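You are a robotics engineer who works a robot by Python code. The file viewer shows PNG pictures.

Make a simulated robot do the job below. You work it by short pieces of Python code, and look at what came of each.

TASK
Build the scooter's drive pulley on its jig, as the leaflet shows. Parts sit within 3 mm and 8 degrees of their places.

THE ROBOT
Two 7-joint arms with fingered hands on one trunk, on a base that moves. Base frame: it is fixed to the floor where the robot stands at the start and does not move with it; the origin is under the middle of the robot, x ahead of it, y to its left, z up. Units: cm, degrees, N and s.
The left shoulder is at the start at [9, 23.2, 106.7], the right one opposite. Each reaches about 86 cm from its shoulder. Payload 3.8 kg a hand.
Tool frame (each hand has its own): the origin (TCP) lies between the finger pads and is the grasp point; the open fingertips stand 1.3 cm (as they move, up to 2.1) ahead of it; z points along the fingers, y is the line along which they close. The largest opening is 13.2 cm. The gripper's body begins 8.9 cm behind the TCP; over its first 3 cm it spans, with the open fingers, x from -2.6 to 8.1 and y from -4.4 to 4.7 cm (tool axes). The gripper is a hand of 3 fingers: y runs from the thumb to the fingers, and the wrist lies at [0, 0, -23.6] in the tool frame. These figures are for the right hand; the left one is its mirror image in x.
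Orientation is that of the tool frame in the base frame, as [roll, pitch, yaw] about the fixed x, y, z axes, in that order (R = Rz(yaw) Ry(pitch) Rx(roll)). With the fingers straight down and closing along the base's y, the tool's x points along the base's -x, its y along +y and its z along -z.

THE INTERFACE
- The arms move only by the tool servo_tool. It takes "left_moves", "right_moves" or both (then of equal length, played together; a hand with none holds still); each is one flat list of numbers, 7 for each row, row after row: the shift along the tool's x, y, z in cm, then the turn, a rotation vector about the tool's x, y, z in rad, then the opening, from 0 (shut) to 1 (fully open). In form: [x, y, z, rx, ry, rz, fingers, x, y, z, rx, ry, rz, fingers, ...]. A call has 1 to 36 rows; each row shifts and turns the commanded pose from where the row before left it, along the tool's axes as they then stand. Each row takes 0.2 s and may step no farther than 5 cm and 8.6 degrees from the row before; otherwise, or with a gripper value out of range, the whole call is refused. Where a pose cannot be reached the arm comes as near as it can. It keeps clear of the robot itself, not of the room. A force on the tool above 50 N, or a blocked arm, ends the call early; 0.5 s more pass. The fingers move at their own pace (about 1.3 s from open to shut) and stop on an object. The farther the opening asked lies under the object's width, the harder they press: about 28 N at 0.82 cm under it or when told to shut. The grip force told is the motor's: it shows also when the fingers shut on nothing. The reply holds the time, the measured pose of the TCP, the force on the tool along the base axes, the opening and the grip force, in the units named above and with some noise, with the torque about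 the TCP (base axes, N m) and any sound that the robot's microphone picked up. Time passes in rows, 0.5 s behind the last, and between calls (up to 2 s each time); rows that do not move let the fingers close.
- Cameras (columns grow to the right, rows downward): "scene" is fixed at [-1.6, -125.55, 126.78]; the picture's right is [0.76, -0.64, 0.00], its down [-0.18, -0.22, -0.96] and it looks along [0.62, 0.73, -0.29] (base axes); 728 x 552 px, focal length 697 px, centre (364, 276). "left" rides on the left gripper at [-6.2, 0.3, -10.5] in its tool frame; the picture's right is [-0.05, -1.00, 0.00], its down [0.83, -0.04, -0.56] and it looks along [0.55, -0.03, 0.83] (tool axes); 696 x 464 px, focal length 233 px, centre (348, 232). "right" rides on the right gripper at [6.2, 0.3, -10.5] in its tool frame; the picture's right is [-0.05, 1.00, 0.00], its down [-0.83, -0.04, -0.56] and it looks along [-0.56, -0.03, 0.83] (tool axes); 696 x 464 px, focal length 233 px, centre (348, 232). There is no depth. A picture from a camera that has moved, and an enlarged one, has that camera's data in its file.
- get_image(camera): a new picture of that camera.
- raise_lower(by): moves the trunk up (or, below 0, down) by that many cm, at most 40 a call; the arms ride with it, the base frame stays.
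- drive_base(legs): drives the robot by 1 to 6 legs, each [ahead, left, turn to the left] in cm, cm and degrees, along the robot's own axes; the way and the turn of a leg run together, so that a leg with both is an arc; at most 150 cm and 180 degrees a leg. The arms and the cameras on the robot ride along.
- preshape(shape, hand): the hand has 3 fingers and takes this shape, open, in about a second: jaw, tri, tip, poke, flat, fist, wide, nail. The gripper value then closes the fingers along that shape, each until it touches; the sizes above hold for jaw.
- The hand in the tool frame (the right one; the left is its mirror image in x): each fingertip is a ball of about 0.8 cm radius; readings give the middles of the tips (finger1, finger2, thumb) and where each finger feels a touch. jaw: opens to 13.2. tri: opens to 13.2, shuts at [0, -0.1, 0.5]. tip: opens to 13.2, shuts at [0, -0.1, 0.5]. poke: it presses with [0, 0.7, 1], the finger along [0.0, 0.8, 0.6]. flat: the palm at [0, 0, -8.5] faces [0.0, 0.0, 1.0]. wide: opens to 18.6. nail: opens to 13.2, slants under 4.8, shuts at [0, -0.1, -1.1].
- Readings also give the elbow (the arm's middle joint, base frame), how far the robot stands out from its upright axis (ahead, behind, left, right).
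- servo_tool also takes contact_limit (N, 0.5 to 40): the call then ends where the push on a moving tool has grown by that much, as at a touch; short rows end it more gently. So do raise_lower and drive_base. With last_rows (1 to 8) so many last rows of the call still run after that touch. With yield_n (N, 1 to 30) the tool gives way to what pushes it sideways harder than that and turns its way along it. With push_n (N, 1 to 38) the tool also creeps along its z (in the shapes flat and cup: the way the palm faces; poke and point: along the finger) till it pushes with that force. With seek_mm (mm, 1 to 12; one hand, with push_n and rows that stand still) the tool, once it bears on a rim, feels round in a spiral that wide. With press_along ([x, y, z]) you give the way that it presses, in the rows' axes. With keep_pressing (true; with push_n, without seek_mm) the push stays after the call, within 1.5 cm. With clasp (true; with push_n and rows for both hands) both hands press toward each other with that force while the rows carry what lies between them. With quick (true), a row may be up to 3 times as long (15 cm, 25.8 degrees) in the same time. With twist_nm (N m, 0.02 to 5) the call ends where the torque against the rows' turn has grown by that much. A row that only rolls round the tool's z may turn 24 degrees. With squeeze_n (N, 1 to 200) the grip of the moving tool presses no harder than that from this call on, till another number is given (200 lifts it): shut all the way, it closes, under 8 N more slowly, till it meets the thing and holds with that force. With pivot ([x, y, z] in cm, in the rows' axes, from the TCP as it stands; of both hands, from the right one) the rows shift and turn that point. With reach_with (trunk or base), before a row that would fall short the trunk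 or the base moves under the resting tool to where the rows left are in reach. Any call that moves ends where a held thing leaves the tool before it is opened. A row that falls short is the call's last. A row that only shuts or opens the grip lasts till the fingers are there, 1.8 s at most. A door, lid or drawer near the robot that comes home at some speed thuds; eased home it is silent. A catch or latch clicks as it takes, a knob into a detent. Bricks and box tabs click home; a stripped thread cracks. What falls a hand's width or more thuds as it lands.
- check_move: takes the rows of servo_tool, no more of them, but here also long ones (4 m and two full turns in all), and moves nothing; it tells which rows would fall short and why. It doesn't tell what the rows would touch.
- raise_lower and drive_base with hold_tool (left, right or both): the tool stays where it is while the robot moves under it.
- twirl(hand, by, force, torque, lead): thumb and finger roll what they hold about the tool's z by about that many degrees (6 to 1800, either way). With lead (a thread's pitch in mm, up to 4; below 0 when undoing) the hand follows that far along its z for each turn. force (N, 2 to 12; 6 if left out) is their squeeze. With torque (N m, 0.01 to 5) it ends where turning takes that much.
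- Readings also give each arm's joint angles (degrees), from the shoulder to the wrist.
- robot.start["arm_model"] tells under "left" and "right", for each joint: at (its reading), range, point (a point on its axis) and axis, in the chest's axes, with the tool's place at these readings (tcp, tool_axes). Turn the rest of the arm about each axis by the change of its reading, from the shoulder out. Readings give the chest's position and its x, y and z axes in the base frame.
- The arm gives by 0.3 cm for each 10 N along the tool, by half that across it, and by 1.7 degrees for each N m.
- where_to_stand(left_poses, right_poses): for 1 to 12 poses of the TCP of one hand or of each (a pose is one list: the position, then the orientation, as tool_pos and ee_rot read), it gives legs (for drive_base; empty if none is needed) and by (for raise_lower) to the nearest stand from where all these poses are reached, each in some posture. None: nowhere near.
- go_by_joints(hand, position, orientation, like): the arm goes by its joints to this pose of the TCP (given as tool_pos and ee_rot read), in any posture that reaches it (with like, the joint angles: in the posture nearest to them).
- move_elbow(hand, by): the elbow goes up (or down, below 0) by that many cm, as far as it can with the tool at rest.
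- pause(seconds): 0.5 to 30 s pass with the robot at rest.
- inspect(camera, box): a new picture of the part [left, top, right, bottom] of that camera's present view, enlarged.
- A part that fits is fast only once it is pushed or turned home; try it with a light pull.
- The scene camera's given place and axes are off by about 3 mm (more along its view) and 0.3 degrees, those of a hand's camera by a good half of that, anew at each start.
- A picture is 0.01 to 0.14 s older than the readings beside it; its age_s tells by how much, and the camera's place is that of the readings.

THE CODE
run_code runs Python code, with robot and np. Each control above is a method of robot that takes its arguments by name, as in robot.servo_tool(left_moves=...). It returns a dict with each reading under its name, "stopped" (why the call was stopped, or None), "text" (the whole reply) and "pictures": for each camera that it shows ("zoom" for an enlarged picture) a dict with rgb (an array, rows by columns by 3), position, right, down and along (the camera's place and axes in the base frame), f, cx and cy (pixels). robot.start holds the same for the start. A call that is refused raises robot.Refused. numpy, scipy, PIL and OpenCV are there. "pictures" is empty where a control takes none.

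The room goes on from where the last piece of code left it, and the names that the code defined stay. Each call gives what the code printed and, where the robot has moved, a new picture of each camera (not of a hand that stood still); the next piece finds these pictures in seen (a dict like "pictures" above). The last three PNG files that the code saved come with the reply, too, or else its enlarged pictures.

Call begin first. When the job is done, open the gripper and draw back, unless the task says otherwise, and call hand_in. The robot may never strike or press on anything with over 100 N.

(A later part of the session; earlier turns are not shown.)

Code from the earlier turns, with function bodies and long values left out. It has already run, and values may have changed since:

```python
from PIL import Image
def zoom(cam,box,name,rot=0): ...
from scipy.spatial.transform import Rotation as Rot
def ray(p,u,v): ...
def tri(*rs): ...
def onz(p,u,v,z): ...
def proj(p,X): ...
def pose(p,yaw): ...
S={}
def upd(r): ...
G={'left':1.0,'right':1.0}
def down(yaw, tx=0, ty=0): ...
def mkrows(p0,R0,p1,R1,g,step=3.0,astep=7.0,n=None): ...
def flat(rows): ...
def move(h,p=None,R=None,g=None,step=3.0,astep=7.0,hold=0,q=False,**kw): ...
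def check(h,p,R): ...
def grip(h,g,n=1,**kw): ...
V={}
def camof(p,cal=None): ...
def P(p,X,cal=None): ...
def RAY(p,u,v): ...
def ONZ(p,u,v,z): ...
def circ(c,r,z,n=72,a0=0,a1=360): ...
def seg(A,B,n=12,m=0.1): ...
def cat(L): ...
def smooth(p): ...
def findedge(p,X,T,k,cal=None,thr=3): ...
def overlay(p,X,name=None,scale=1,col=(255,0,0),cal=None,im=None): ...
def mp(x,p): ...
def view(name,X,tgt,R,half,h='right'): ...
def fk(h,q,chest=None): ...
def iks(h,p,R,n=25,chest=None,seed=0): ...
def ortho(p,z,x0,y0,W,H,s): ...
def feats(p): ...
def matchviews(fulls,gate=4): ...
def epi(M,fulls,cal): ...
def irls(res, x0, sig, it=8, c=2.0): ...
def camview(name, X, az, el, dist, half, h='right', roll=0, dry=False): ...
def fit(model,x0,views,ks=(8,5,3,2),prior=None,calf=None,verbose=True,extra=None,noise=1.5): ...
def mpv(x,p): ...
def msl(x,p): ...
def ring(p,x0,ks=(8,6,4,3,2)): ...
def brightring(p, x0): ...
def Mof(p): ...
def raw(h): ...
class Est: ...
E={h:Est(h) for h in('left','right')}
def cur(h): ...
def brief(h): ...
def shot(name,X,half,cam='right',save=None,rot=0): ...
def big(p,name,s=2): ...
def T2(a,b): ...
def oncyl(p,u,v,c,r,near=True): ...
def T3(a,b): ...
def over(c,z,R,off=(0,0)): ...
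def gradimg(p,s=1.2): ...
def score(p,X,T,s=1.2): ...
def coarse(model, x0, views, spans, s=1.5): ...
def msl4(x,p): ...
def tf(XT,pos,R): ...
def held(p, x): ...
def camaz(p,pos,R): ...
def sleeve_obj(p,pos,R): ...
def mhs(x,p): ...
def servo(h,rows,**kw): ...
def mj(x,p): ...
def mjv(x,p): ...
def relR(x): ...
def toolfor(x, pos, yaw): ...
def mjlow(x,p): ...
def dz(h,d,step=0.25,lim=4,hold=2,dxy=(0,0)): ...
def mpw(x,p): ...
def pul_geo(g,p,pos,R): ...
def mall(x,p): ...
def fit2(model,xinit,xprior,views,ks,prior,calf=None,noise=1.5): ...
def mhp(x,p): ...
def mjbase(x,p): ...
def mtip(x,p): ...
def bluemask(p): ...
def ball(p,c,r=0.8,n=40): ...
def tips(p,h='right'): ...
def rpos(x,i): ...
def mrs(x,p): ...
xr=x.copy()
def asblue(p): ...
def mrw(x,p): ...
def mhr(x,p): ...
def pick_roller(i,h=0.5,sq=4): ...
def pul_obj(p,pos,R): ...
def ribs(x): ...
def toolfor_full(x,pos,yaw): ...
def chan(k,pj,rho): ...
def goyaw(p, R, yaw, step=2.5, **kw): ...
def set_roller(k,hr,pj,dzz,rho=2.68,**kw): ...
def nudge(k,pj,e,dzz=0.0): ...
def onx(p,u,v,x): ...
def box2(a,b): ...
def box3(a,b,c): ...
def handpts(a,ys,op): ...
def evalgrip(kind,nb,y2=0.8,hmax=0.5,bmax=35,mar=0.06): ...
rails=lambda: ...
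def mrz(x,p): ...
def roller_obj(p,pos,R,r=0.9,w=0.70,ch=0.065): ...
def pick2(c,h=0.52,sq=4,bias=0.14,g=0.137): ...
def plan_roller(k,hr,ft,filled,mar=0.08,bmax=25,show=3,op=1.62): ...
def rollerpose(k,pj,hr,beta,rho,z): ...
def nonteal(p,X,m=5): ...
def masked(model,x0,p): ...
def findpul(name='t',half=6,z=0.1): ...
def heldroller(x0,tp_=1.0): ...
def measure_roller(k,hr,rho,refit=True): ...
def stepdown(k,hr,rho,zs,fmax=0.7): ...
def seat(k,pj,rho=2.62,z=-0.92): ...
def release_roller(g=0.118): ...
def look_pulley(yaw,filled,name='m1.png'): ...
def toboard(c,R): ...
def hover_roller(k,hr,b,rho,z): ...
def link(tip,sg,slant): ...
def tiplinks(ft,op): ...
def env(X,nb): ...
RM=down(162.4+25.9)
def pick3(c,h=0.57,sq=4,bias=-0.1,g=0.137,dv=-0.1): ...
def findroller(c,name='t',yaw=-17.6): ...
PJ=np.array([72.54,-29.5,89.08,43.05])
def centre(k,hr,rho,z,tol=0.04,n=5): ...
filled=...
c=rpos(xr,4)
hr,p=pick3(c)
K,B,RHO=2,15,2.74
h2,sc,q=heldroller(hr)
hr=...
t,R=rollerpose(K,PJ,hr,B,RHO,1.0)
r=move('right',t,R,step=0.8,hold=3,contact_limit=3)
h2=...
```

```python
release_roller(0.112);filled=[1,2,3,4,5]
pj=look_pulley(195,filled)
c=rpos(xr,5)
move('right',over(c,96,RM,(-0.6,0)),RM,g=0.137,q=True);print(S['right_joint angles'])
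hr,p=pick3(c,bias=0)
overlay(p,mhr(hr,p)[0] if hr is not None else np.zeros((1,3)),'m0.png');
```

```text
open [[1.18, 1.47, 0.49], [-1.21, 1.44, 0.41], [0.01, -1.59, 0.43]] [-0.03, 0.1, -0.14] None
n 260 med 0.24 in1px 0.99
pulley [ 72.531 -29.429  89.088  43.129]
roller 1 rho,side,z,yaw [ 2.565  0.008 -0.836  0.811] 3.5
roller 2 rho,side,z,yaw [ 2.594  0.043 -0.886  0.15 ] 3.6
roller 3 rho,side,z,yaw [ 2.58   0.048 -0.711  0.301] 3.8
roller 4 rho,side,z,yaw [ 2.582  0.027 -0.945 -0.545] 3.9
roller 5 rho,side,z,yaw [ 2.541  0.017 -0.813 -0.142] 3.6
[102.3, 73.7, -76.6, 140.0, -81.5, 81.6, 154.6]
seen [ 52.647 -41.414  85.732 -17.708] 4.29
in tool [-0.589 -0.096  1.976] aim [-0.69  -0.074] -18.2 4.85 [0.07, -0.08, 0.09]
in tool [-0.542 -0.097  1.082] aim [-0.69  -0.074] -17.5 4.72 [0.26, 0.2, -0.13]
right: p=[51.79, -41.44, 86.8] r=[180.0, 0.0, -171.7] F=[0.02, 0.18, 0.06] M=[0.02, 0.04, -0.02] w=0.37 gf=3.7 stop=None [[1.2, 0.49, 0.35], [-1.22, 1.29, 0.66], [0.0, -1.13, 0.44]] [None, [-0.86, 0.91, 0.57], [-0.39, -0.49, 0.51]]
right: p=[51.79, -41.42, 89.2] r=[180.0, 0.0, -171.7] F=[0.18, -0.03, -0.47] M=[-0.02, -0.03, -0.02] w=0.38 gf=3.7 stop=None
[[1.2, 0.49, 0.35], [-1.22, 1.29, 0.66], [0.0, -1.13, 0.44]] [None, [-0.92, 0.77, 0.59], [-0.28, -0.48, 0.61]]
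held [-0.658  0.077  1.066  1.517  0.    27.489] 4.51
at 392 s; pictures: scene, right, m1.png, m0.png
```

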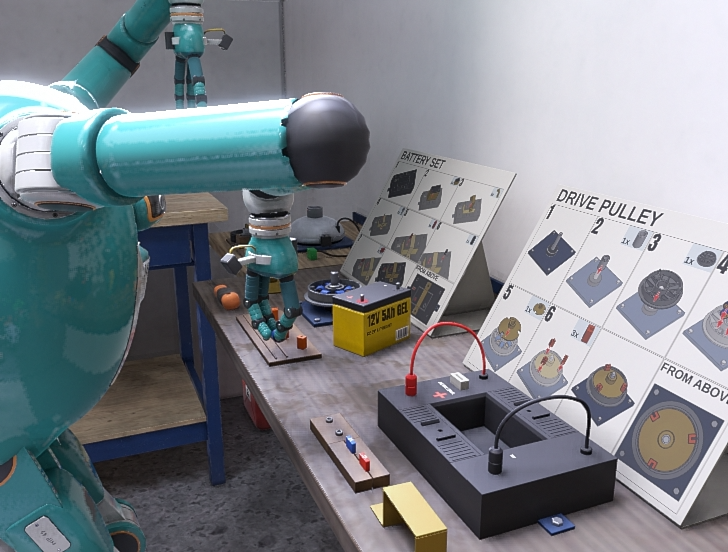

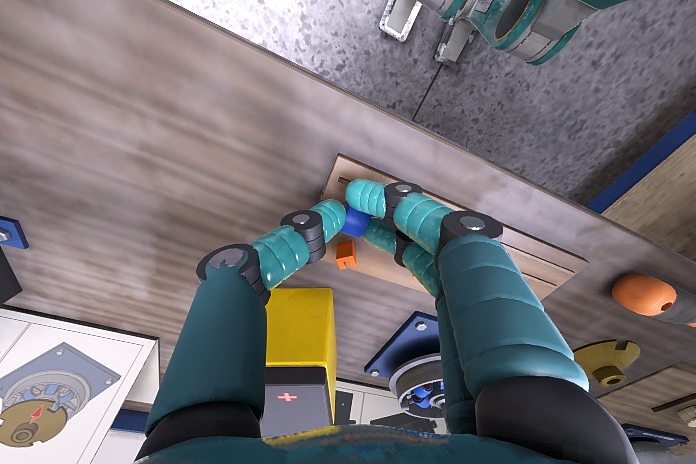

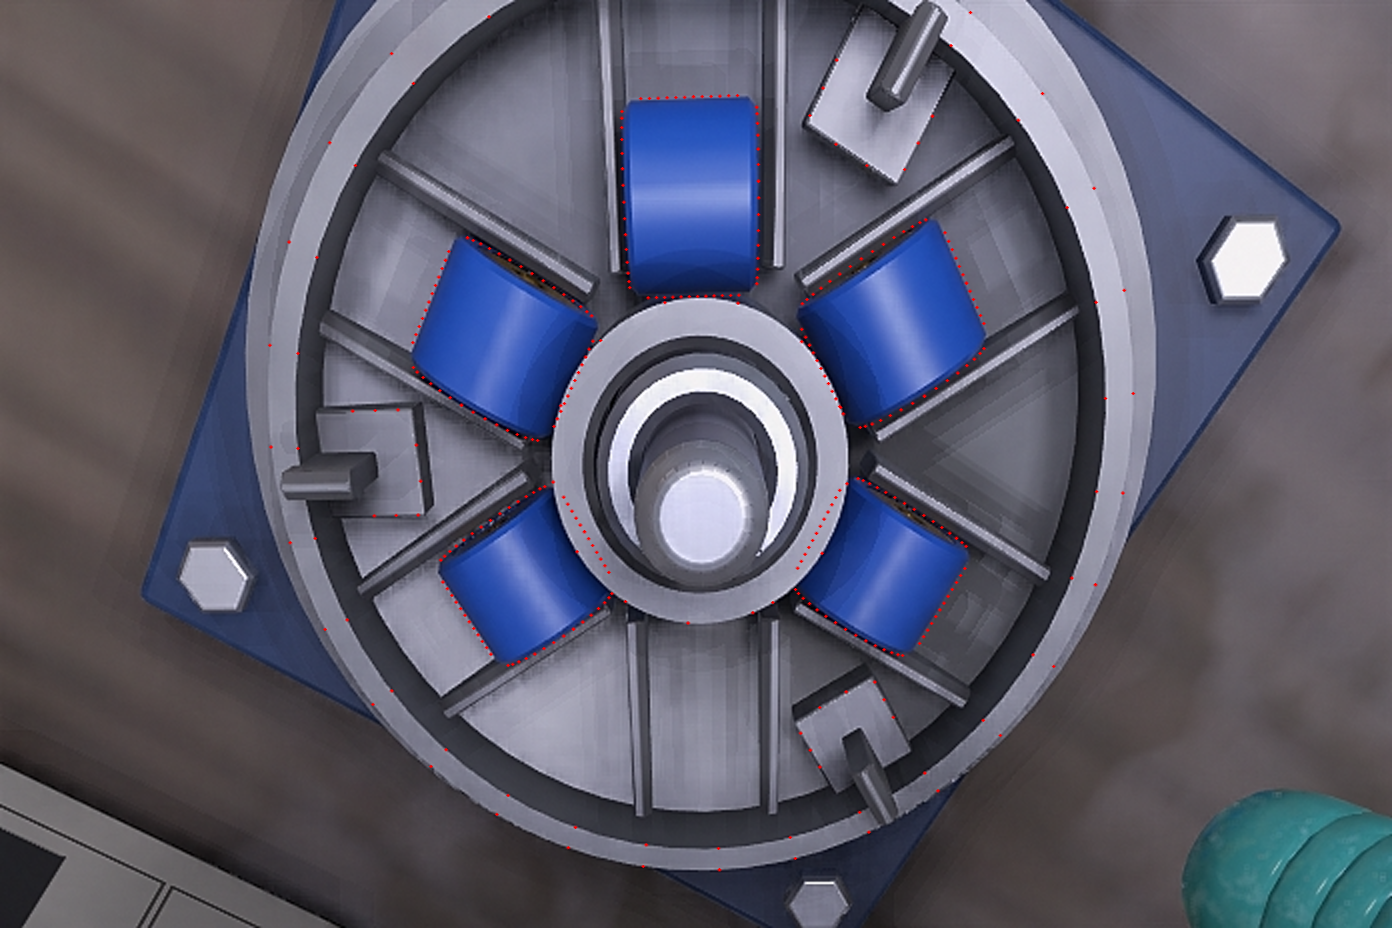

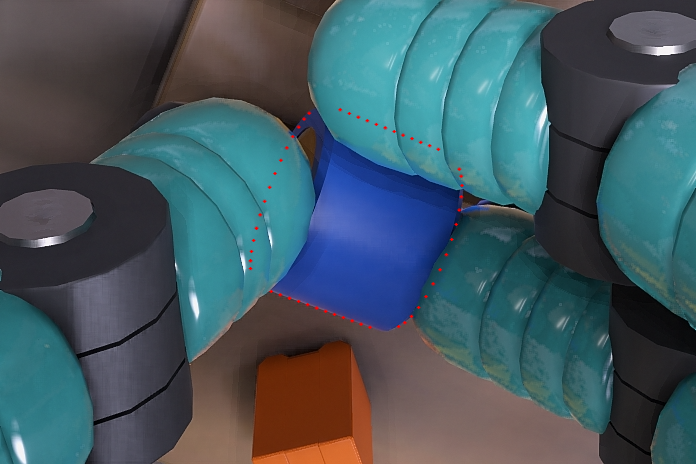

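```python
K,B,RHO=0,15,2.74
tp,tR=cur('right');move('right',[tp[0],tp[1],97],tR,step=1.5,q=True)
t,R=rollerpose(K,PJ,hr,0,RHO,1.0);goyaw(np.r_[t[:2],96.5],R,400,q=True)
t,R=rollerpose(K,PJ,hr,B,RHO,1.0);print(check('right',t,R))
move('right',np.r_[t[:2],94.5],R,astep=4,hold=2)
r=move('right',t,R,step=0.8,hold=3,contact_limit=3)
if not r['stopped']:
    h2,pj,e=measure_roller(K,hr,RHO,refit=False)
    if False: pass
    h2,sc,q=heldroller(hr)
    if sc>3 and np.abs(h2[:3]-hr[:3]).max()<0.12 and abs(h2[5]-hr[5])<1.5: hr=h2
    stepdown(K,hr,RHO,[0.6,0.35,0.2])
    ok=centre(K,hr,RHO,0.18)
    h2,pj,e=measure_roller(K,hr,RHO,refit=False);print(hr)
```

```text
every row is in reach
right fingertips at the last pose, as now bent (base frame): [[76.8, -28.1, 91.1], [75.6, -30.3, 90.5], [74.9, -27.6, 90.5]]
right: p=[75.5, -28.62, 94.4] r=[171.5, -13.2, 41.3] F=[0.11, 0.11, 0.1] M=[-0.04, 0.0, 0.02] w=0.41 gf=3.8 stop=None
right: p=[75.36, -28.44, 91.24] r=[171.4, -13.3, 41.4] F=[0.23, -0.13, 0.1] M=[-0.01, -0.01, -0.02] w=0.41 gf=3.7 stop=None
n 181 med 0.23 in1px 0.95
held [-0.68   0.027  1.066  1.523  0.    28.294] 4.1 | pulley [ 72.559 -29.507  88.963  43.247] 
   roller in channel frame [-0.025 -0.059  1.122] yaw -0.3 tilt -0.0 [99.7, 36.7, -76.6, 96.6, -103.9, 77.7, -63.0]
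n 179 med 0.23 in1px 0.95
  was [-0.066 -0.025  1.111] -> z 0.6 F [ 0.23 -0.09 -0.41] [False, True, True]
n 185 med 0.24 in1px 0.93
  was [-0.098  0.094  0.454] -> z 0.35 F [-0.29 -0.28  0.03] [False, True, True]
n 185 med 0.2 in1px 0.97
  was [-0.039  0.015  0.339] -> z 0.2 F [-0.18 -0.06 -0.27] [False, True, True]
n 182 med 0.24 in1px 0.94
  err [ 0.006 -0.029  0.013] F [-0.18 -0.06 -0.27]
n 179 med 0.02 in1px 0.95
  err [-0.05   0.051  0.011] F [ 0.11  0.06 -0.24]
n 184 med 0.24 in1px 0.96
  err [ 0.008 -0.028  0.004] F [-0.26 -0.06 -0.22]
n 183 med 0.23 in1px 0.96
held [-0.733 -0.036  1.062  1.537  0.    31.769] 3.3 | pulley [ 72.53  -29.474  89.074  43.231] 
   roller in channel frame [ 0.009 -0.027  0.185] yaw -1.1 tilt 0.2 [98.9, 36.3, -77.1, 96.2, -104.8, 77.0, -62.9]
[-0.68   0.027  1.065  1.526  0.    28.267]
at 411 s; pictures: scene, right, m1.png
```

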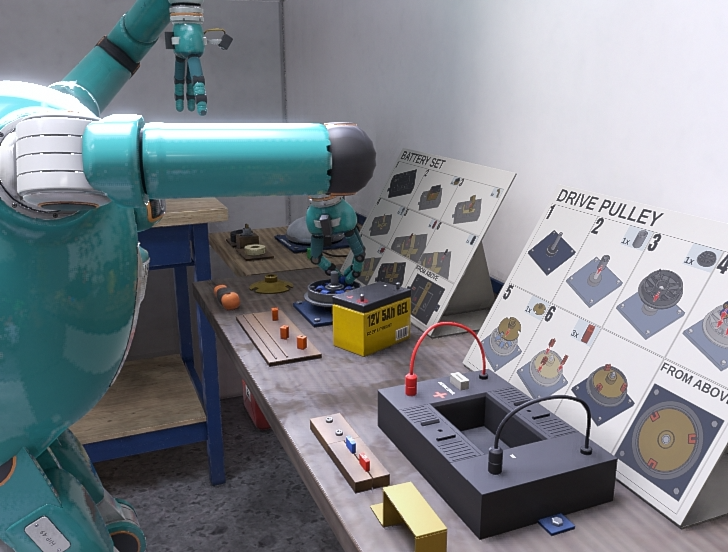

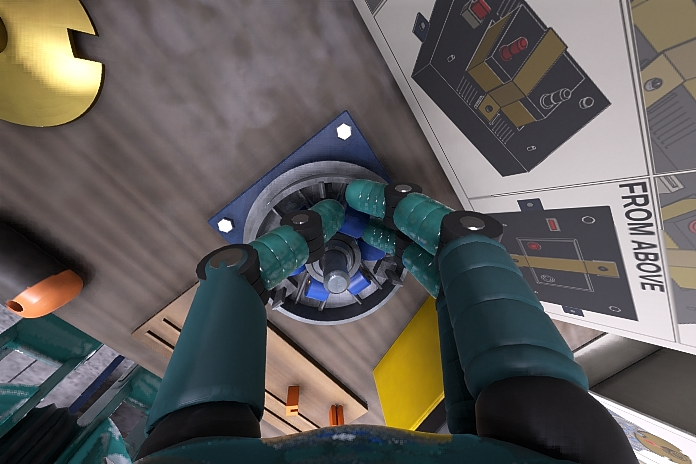

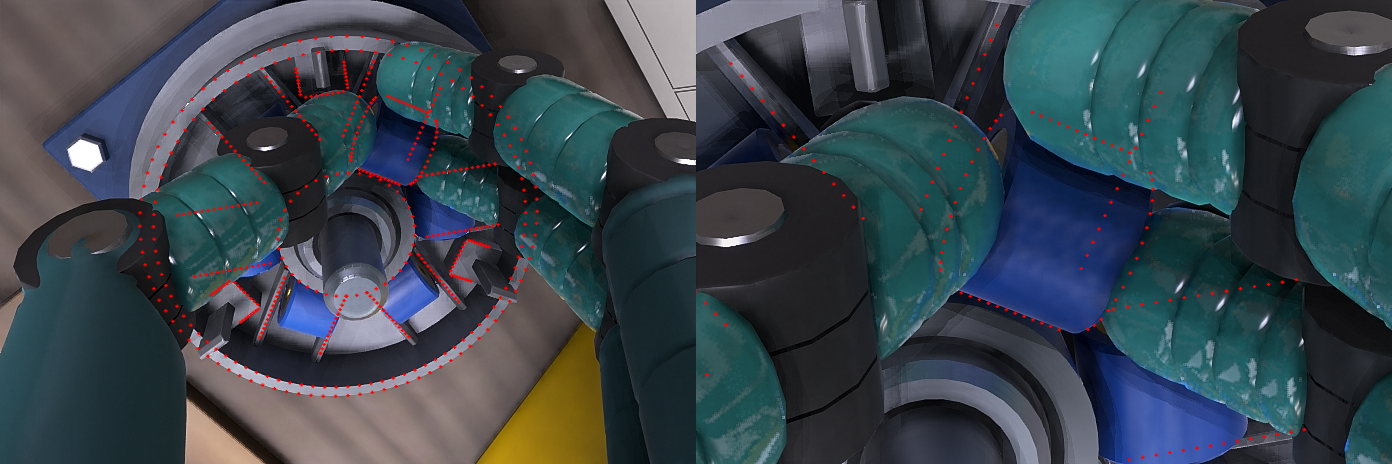

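```python
release_roller(0.112);filled=[0,1,2,3,4,5]
pj=look_pulley(345,filled)
PLc=np.array([72.1,-8.9,85.2]);pv=[]
for yaw,dx,z in[(345,2,94),(275,-2,93),(215,1,91.5)]:
    R=down(yaw);t=over(PLc,z,R,(dx,0))
    q=view(f'pl{yaw}',PLc,t,R,5.3)
    if q is not None: pv.append(q)
Image.fromarray(np.hstack([q['rgb'] for q in pv])).save('m2.png')
s=shot('scpl',PLc,4,cam='scene',save='m3.png')
```

```text
open [[1.23, 1.49, 0.47], [-1.19, 1.64, 0.64], [-0.03, -1.53, 0.4]] [-0.1, -0.07, -0.28] None
n 257 med 0.24 in1px 0.96
pulley [ 72.483 -29.475  89.006  43.033]
roller 0 rho,side,z,yaw [ 2.581  0.014 -0.773 -0.856] 4.0
roller 1 rho,side,z,yaw [ 2.596  0.11  -0.926 -0.998] 3.6
roller 2 rho,side,z,yaw [ 2.559  0.037 -0.841 -0.533] 3.6
roller 3 rho,side,z,yaw [ 2.562  0.039 -0.852  0.821] 3.8
roller 4 rho,side,z,yaw [ 2.568  0.02  -0.875  0.187] 3.5
roller 5 rho,side,z,yaw [ 2.58   0.039 -0.797  0.018] 3.9
  (est reset right [ 0.44  0.12 -0.25] 0.37 )
pl345 right: p=[70.61, -8.26, 93.75] r=[-179.8, -0.3, -14.9] F=[0.25, 0.38, 0.33] M=[0.0, 0.0, -0.02] w=7.81 gf=0.0 stop=None [ 0.44  0.12 -0.25] [112.1, 2.7, -74.4, 63.7, -88.0, 88.8, -6.5]
pl275 right: p=[72.11, -10.91, 93.03] r=[179.9, 0.0, -85.0] F=[0.38, 0.07, 0.24] M=[-0.03, -0.01, 0.0] w=7.81 gf=0.0 stop=None [-0.37 -0.04  0.07] [110.9, 5.9, -75.9, 64.3, -87.0, 87.8, 60.8]
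pl215 right: p=[72.82, -8.35, 91.45] r=[-180.0, -0.0, -145.0] F=[0.08, 0.17, -0.32] M=[0.0, 0.01, 0.03] w=7.81 gf=0.0 stop=None [-0.27 -0.06 -0.15] [111.8, -0.8, -77.7, 54.5, -86.6, 86.2, 117.4]
at 425 s; pictures: scene, right, m1.png, m3.png
```

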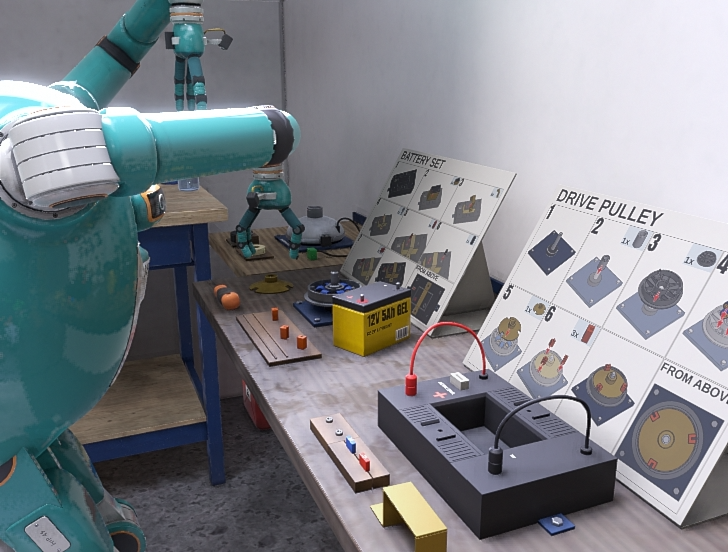

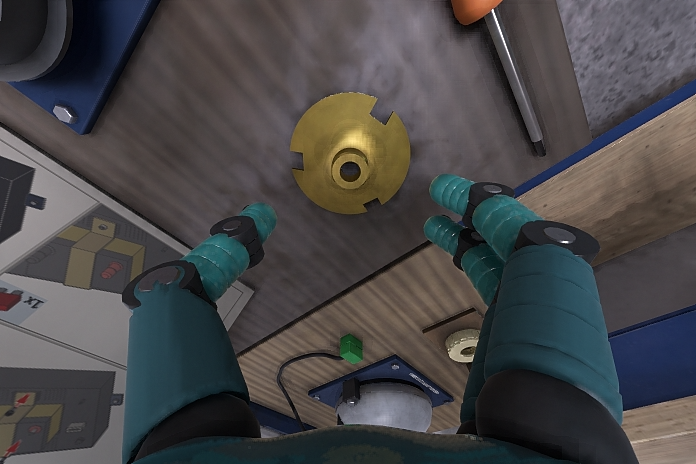

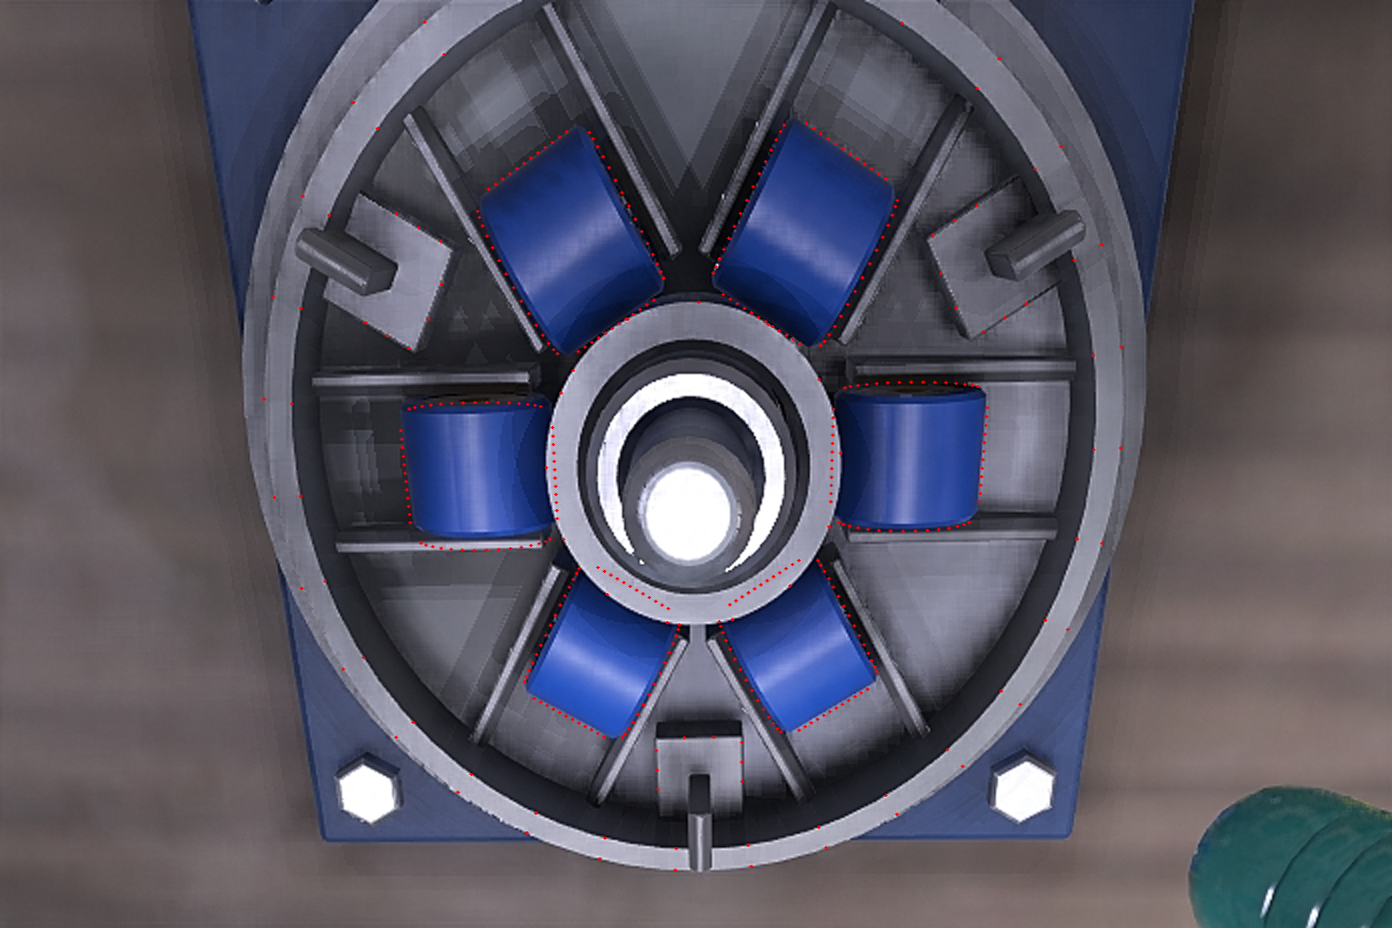

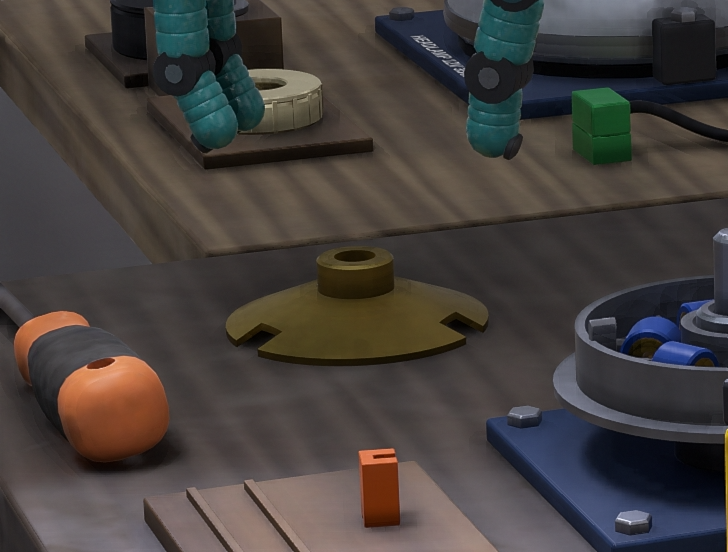

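```python
r=upd(robot.pause(seconds=1));E['right'].reset();pv.append(shot('pl215b',PLc,5.3))
A=V['pl0'];A['cam']='right'
print('hub',*tri(RAY(A,697/2,527/2),RAY(pv[-1]['full'],350,171)))
Image.fromarray(np.vstack([np.hstack([q['rgb'] for q in pv[:2]]),np.hstack([pv[3]['rgb'],A['rgb']])])).save('m2.png')
c=tri(RAY(A,697/2,527/2),RAY(pv[-1]['full'],350,171))[0]
for nme,uv,z in[('bore',(640,525),c[2]),('hub',(598,520),c[2]),('rim',(376,400),84.15),('n1',(975,422),84.5),('n1',(974,512),84.5),('n1o',(1052,411),84.15),('n1o',(1046,502),84.15)]:
    X=ONZ(A,uv[0]/2,uv[1]/2,z)-c;print(nme,X,np.hypot(*X[:2]),np.degrees(np.arctan2(X[1],X[0])))
```

```text
hub [71.966 -8.954 86.841] [0.03, 0.03]
bore [0.713 0.013 0.   ] 0.7131526200026458 1.0537659577344038
hub [ 1.213 -0.037  0.   ] 1.2136656789863012 -1.7528860259100323
rim [ 4.527 -0.265 -2.691] 4.534884566892982 -3.3473313216485097
n1 [-3.31  -0.387 -2.341] 3.3321804248707534 -173.32726830664552
n1 [-3.344  0.923 -2.341] 3.469328664989201 164.57770115934042
n1o [-4.32  -0.417 -2.691] 4.340443028082475 -174.49031105699493
n1o [-4.318  0.92  -2.691] 4.415269508438153 167.9703449532452
at 426 s; pictures: scene, m2.png
```

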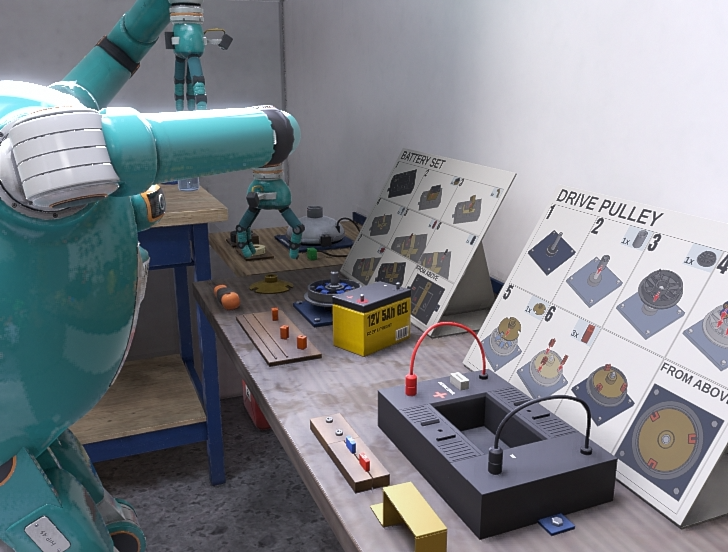

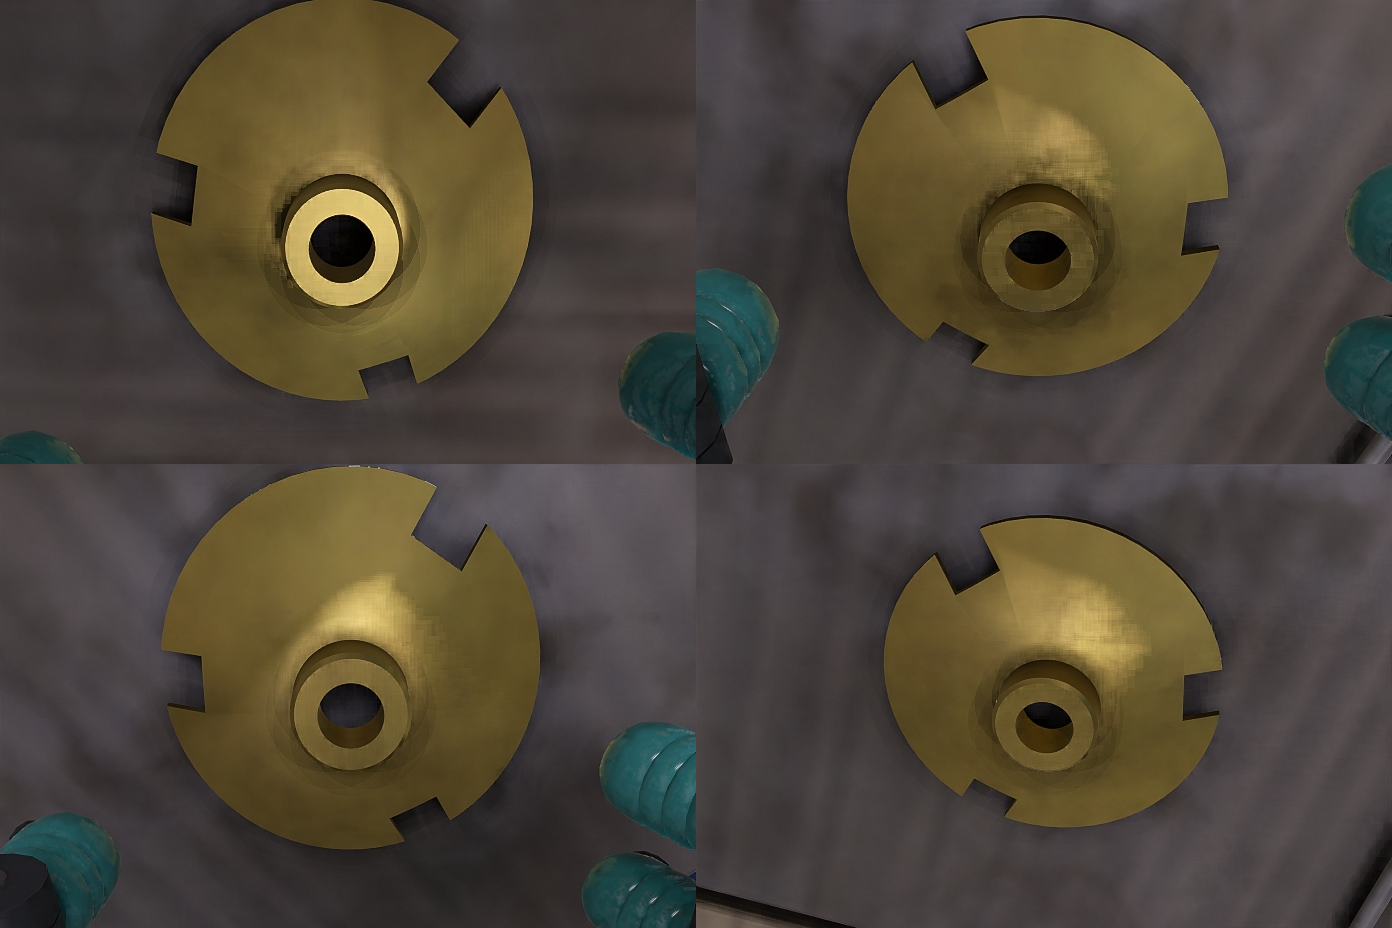

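```python
def plate_geo(g,p,pos,R):
    # origin hub top; g: bore,hub r,rim r,rim z,notch r,notch z,notch half width,hub foot z
    z=[0,0];a,d=camaz(p,pos,R);L=[circ(z,g[0],0,30),circ(z,g[1],0,30),circ(z,g[1]+0.1,g[7],14,a-60,a+60)]
    for k in range(3):
        L.append(circ(z,g[2],g[3],24,120*k+12,120*k+110));Rk=Rot.from_euler('z',120*k,degrees=True);xo=np.sqrt(g[2]**2-g[6]**2)
        for A_,B_ in[([g[4],-g[6],g[5]],[g[4],g[6],g[5]]),([g[4],g[6],g[5]],[xo,g[6],g[3]]),([g[4],-g[6],g[5]],[xo,-g[6],g[3]])]: L.append(seg(Rk.apply(A_),Rk.apply(B_),10))
    return tf(cat(L),pos,R)
def asgold(p):
    q={k:v for k,v in p.items() if isinstance(k,str) and k not in('sm',)}
    im=p['rgb'].astype(float);q['rgb']=np.stack([im[...,0],im[...,1],1.5*(im[...,0]-im[...,2])],-1);return q
pvs=[asgold(q) for q in[pv[0],pv[1],pv[3],A]];n=4
def mplv(x,p):
    i=[id(q) for q in pvs].index(id(p));return plate_geo(x[4:12],p,x[:3]+x[12+3*i:15+3*i],Rot.from_euler('z',x[3],degrees=True))
x0=np.r_[72.0,-8.95,86.6,176, .71,1.22,4.42,-2.3,3.38,-1.9,.66,-1.05,np.zeros(12)];xi=x0.copy()
for i,p in enumerate(pvs):
    y,sc=coarse(lambda y,p:plate_geo(x0[4:12],p,y[:3],Rot.from_euler('z',y[3],degrees=True)),x0[:4],[p],{0:(.4,.05),1:(.4,.05),2:(.3,.15)},s=2.5);xi[12+3*i:15+3*i]=y[:3]-x0[:3]
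x,sd=fit2(mplv,xi,x0,pvs,(10,8,6,4,3,2,2),[.5,.5,.5,3]+[.3]*8+[.12]*12);print(x[:12],sd[:12]);print(x[12:].reshape(-1,3))
ims=[overlay(dict(p,rgb=q['rgb']),mplv(x,p)[0]) for p,q in zip(pvs,[pv[0],pv[1],pv[3],A])];Image.fromarray(np.vstack([np.hstack(ims[:2]),np.hstack(ims[2:])])).save('m1.png')
xpl=x.copy()
```

```text
n 925 med 0.01 in1px 0.99
[ 72.108  -8.774  86.496 180.139   0.705   1.202   4.455  -2.261   3.409  -1.836   0.658  -1.146] [0.06  0.082 0.18  0.036 0.008 0.012 0.044 0.025 0.034 0.023 0.007 0.027]
[[-0.013  0.038  0.039]
 [ 0.097 -0.009 -0.016]
 [-0.015 -0.058 -0.038]
 [-0.063  0.038  0.009]]
at 426 s; pictures: m1.png
```

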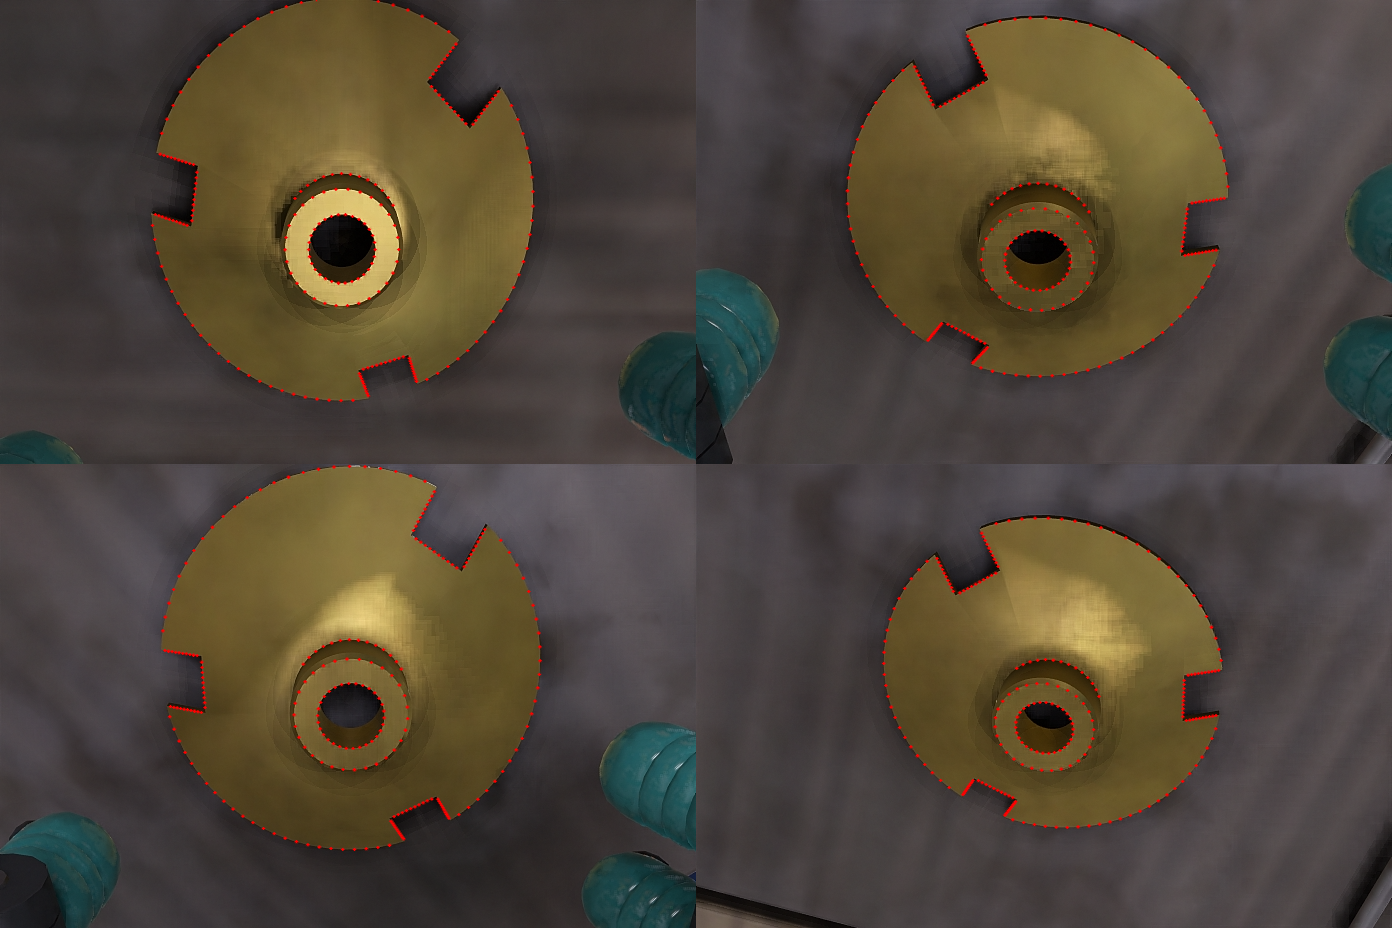

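```python
gpl=xpl[4:12].copy();plw=xpl[:4].copy();plw[3]=300.14
def mplw(x,p): return plate_geo(gpl,p,x[:3],Rot.from_euler('z',x[3],degrees=True))
def findplate(x0,name='t'):
    p=shot(name,x0[:3]+[0,0,-1.5],5.3);q=asgold(p)
    x,sc=coarse(masked(mplw,x0,p),x0,[q],{0:(.4,.05),1:(.4,.05),2:(.15,.15)},s=2);x=fit(masked(mplw,x,p),x,[q],ks=(6,4,3,2),prior=[.3,.3,.3,3]);return x,sc,p
upd(robot.preshape(shape='tri',hand='right'));G['right']=1.0
Rq=down(300.1)
move('right',over(plw,90,Rq,(0,0.18)),Rq,g=0.32,hold=4)
x,sc,p=findplate(plw);print(x,sc)
if sc>3.5:
    move('right',over(x,88,Rq,(0,0.18)),Rq,step=0.7,hold=4)
    x,sc,p=findplate(x);print(x,sc)
    r=move('right',over(x,x[2]+0.1,Rq,(0,0.18)),Rq,step=0.3,hold=3,contact_limit=3)
    x,sc,p=findplate(x);tp,tR=cur('right');print(x,sc,tR.inv().apply(x[:3]-tp))
overlay(p,mplw(x,p)[0],'m1.png')
s=shot('scpl',PLc,4,cam='scene',save='m2.png')
```

```text
right: p=[72.26, -8.6, 90.14] r=[-180.0, 0.0, -59.9] F=[0.21, -0.05, 0.0] M=[-0.04, 0.03, 0.0] w=4.34 gf=0.0 stop=None
n 209 med 0.04 in1px 0.99
[ 72.091  -8.899  86.498 300.162] 3.708015387887649
right: p=[72.24, -8.8, 88.0] r=[-180.0, 0.0, -59.9] F=[-0.1, 0.3, 0.18] M=[0.0, 0.02, -0.01] w=4.34 gf=0.1 stop=None
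n 179 med 0.2 in1px 0.95
[ 72.076  -8.835  86.598 300.136] 3.6835101683126052
right: p=[72.24, -8.74, 86.7] r=[180.0, 0.0, -59.9] F=[-0.13, -0.17, 0.53] M=[-0.01, -0.01, 0.01] w=4.34 gf=0.0 stop=None
n 181 med 0.21 in1px 0.95
[ 72.058  -8.824  86.48  300.193] 3.641870622566852 [-0.006  0.205  0.221]
at 434 s; pictures: scene, right, m1.png, m2.png
```

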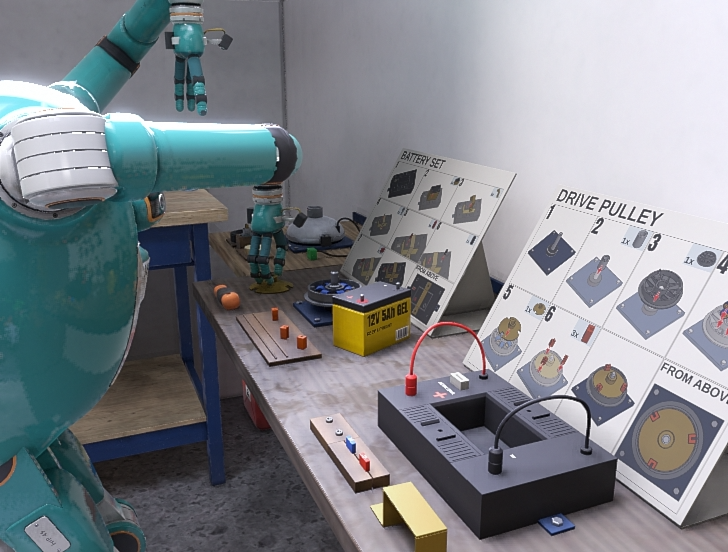

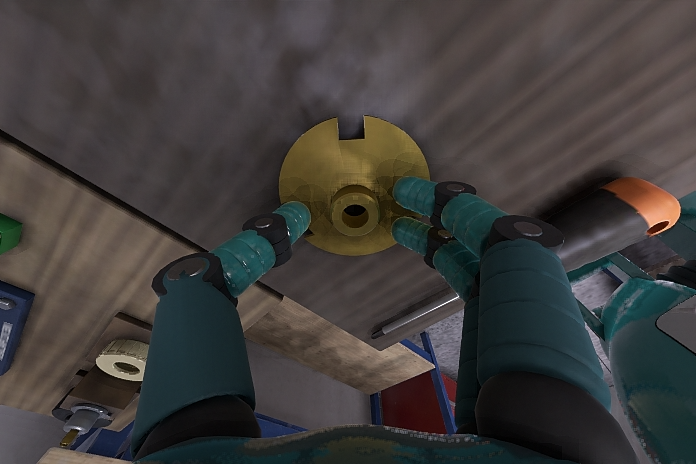

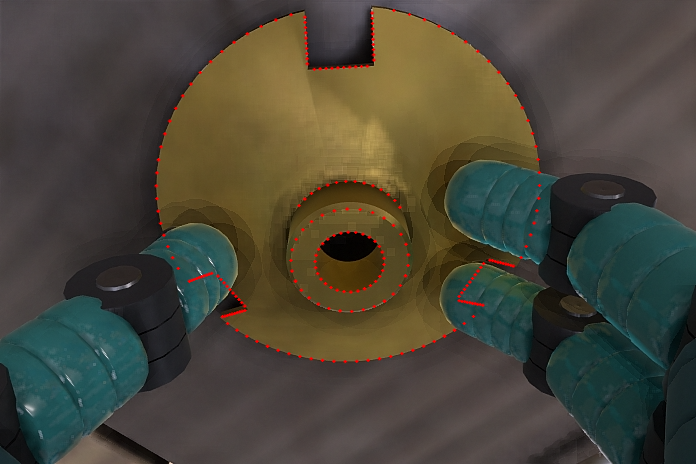

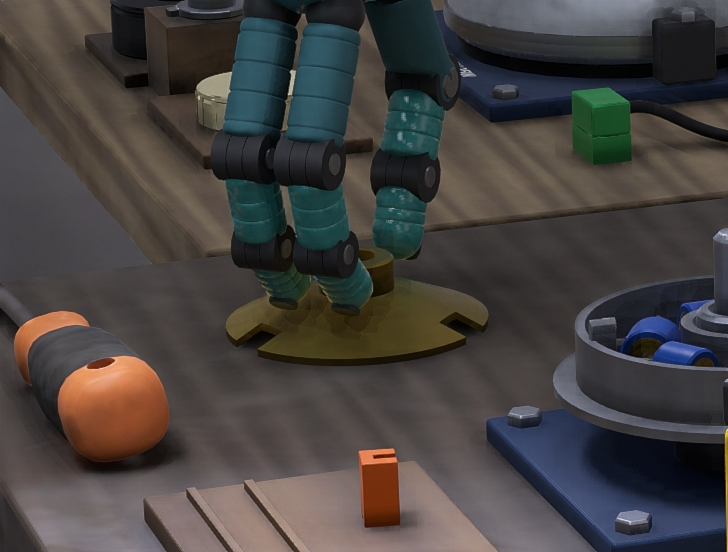

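```python
tp,tR=cur('right');move('right',tp+[0,0,-0.19],tR,hold=2)
grip('right',0.22,1)
r=grip('right',0.0,3,squeeze_n=6);print(brief('right'),r['right_fingertips'],r.get('right_touch'))
r=grip('right',0.0,3,squeeze_n=11);print(brief('right'),r['right_fingertips'],r.get('right_touch'))
tp,tR=cur('right');r=move('right',tp+[0,0,2],tR,step=0.5,hold=4)
def mhpl(x,p): return plate_geo(gpl,p,*held(p,x))
def heldplate(x0):
    tp,tR=cur('right');p=shot('hpl',tp+[0,0,-1.5],5.6);q=asgold(p)
    x,sc=coarse(masked(mhpl,x0,p),x0,[q],{0:(.2,.05),1:(.2,.05),2:(.15,.15)},s=2);x=fit(masked(mhpl,x,p),x,[q],ks=(8,6,4,3,2),prior=[.3,.3,.3,4,4,4]);return x,sc,p
hpl,sc,p=heldplate([0,0.2,0.03,0,0,0]);print(hpl,sc)
overlay(p,mhpl(hpl,p)[0],'m1.png');
```

```text
right: p=[72.24, -8.73, 86.53] r=[-179.9, 0.0, -59.9] F=[-0.03, 0.05, -0.04] M=[-0.01, -0.01, 0.03] w=4.34 gf=0.1 stop=None
right: p=[72.23, -8.73, 86.56] r=[-180.0, 0.0, -60.0] F=[-1.57, -0.87, 4.21] M=[-0.07, 0.12, 0.01] w=1.8 gf=0.0 stop=None [[1.17, 1.53, 0.62], [-1.23, 1.53, 0.61], [-0.01, -2.4, 0.47]] [[0.7, 1.32, 1.5], [-0.62, 1.38, 1.44], [-0.02, -1.7, 0.43]]
right: p=[72.24, -8.72, 86.58] r=[-180.0, 0.0, -60.0] F=[-2.64, -1.65, 7.94] M=[0.02, 0.07, 0.03] w=1.74 gf=10.7 stop=None [[1.22, 1.12, 0.52], [-1.21, 1.15, 0.5], [-0.01, -2.28, 0.39]] [[0.83, 0.51, 0.52], [-0.92, 0.64, 0.99], [-0.01, -1.75, 0.39]]
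right: p=[72.23, -8.72, 88.58] r=[-180.0, 0.0, -60.0] F=[-0.02, 0.11, -1.31] M=[0.03, 0.03, 0.0] w=1.7 gf=11.1 stop=None
n 49 med 0.65 in1px 0.69
[0.062 0.122 0.172 4.826 0.858 2.707] 1.5033128422925894
at 440 s; pictures: scene, right, m1.png
```

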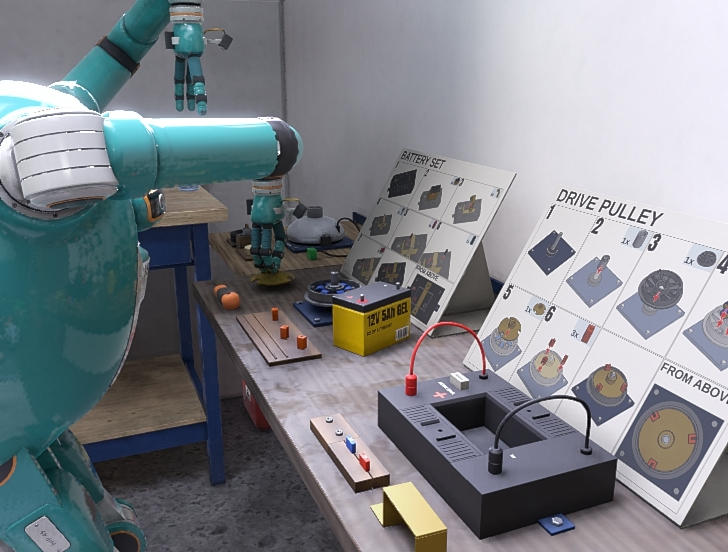

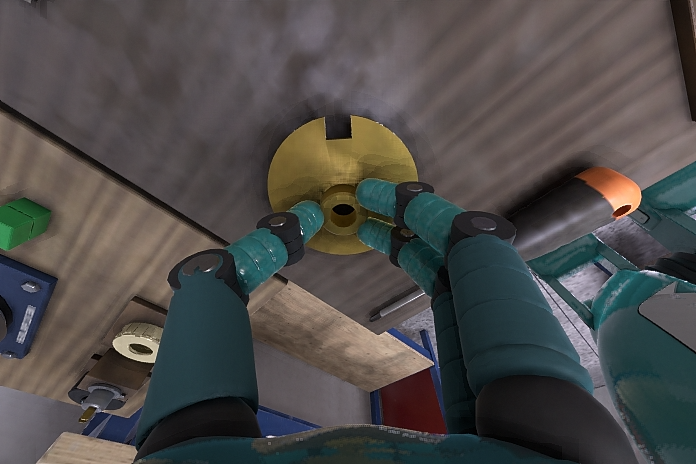

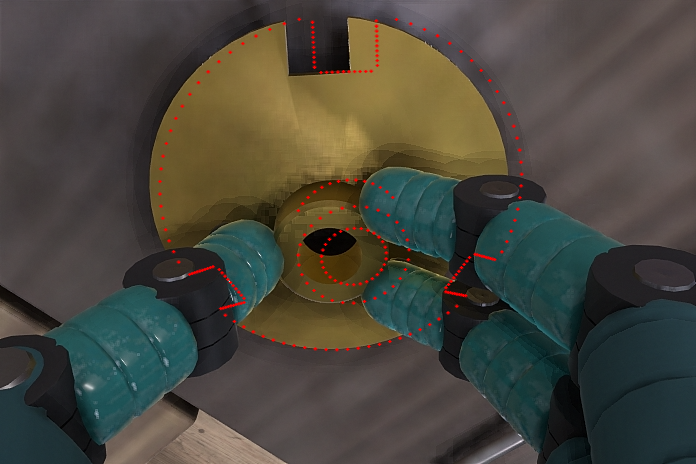

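```python
hpl,sc,p=heldplate([0,-0.35,0.1,0,0,0]);print(hpl,sc,S['right_fingertips'],S['last'].get('right_touch'))
overlay(p,mhpl(hpl,p)[0],'m1.png')
s=shot('scpl',cur('right')[0],4,cam='scene',save='m2.png')
```

```text
n 151 med 0.23 in1px 0.91
[ 0.026 -0.411  0.297  0.85   0.329 -0.001] 3.1911220684822483 [[1.22, 1.12, 0.52], [-1.21, 1.03, 0.57], [-0.01, -2.28, 0.39]] [[0.82, 0.59, 0.37], [-0.92, 0.54, 0.6], [0.02, -1.72, 0.38]]
at 440 s; pictures: m1.png, m2.png
```

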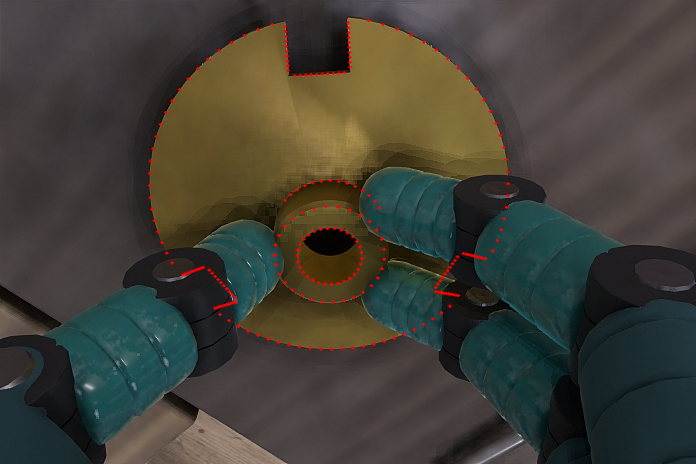

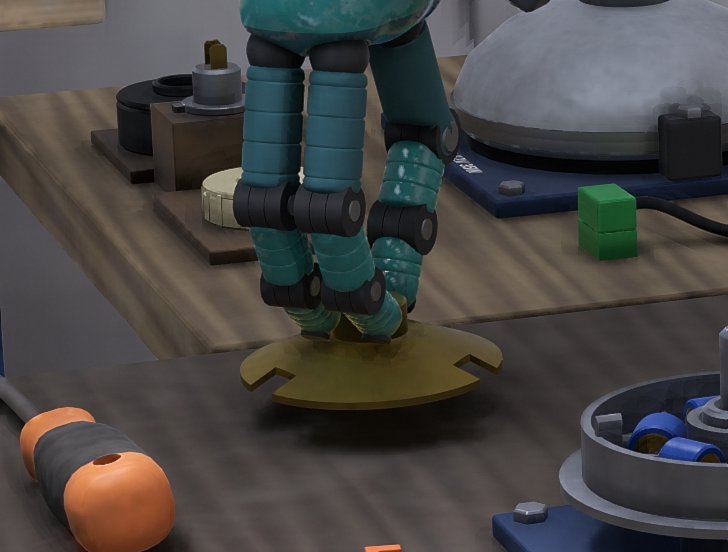

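```python
r=upd(robot.pause(seconds=6));print(r['right_mean force'],r['right_fingertips'],r.get('right_touch'))
h2,sc,p=heldplate(hpl);print(h2,sc)
```

```text
[-0.09, -0.03, -1.45] [[1.22, 1.12, 0.52], [-1.21, 1.03, 0.57], [-0.01, -2.28, 0.39]] [[0.91, 0.62, 0.36], [-0.89, 0.5, 0.61], [-0.03, -1.71, 0.43]]
n 154 med 0.22 in1px 0.89
[ 0.02  -0.405  0.313  1.291  1.404 -0.184] 3.049398192871051
at 446 s; pictures: scene, 838_zoom.png
```

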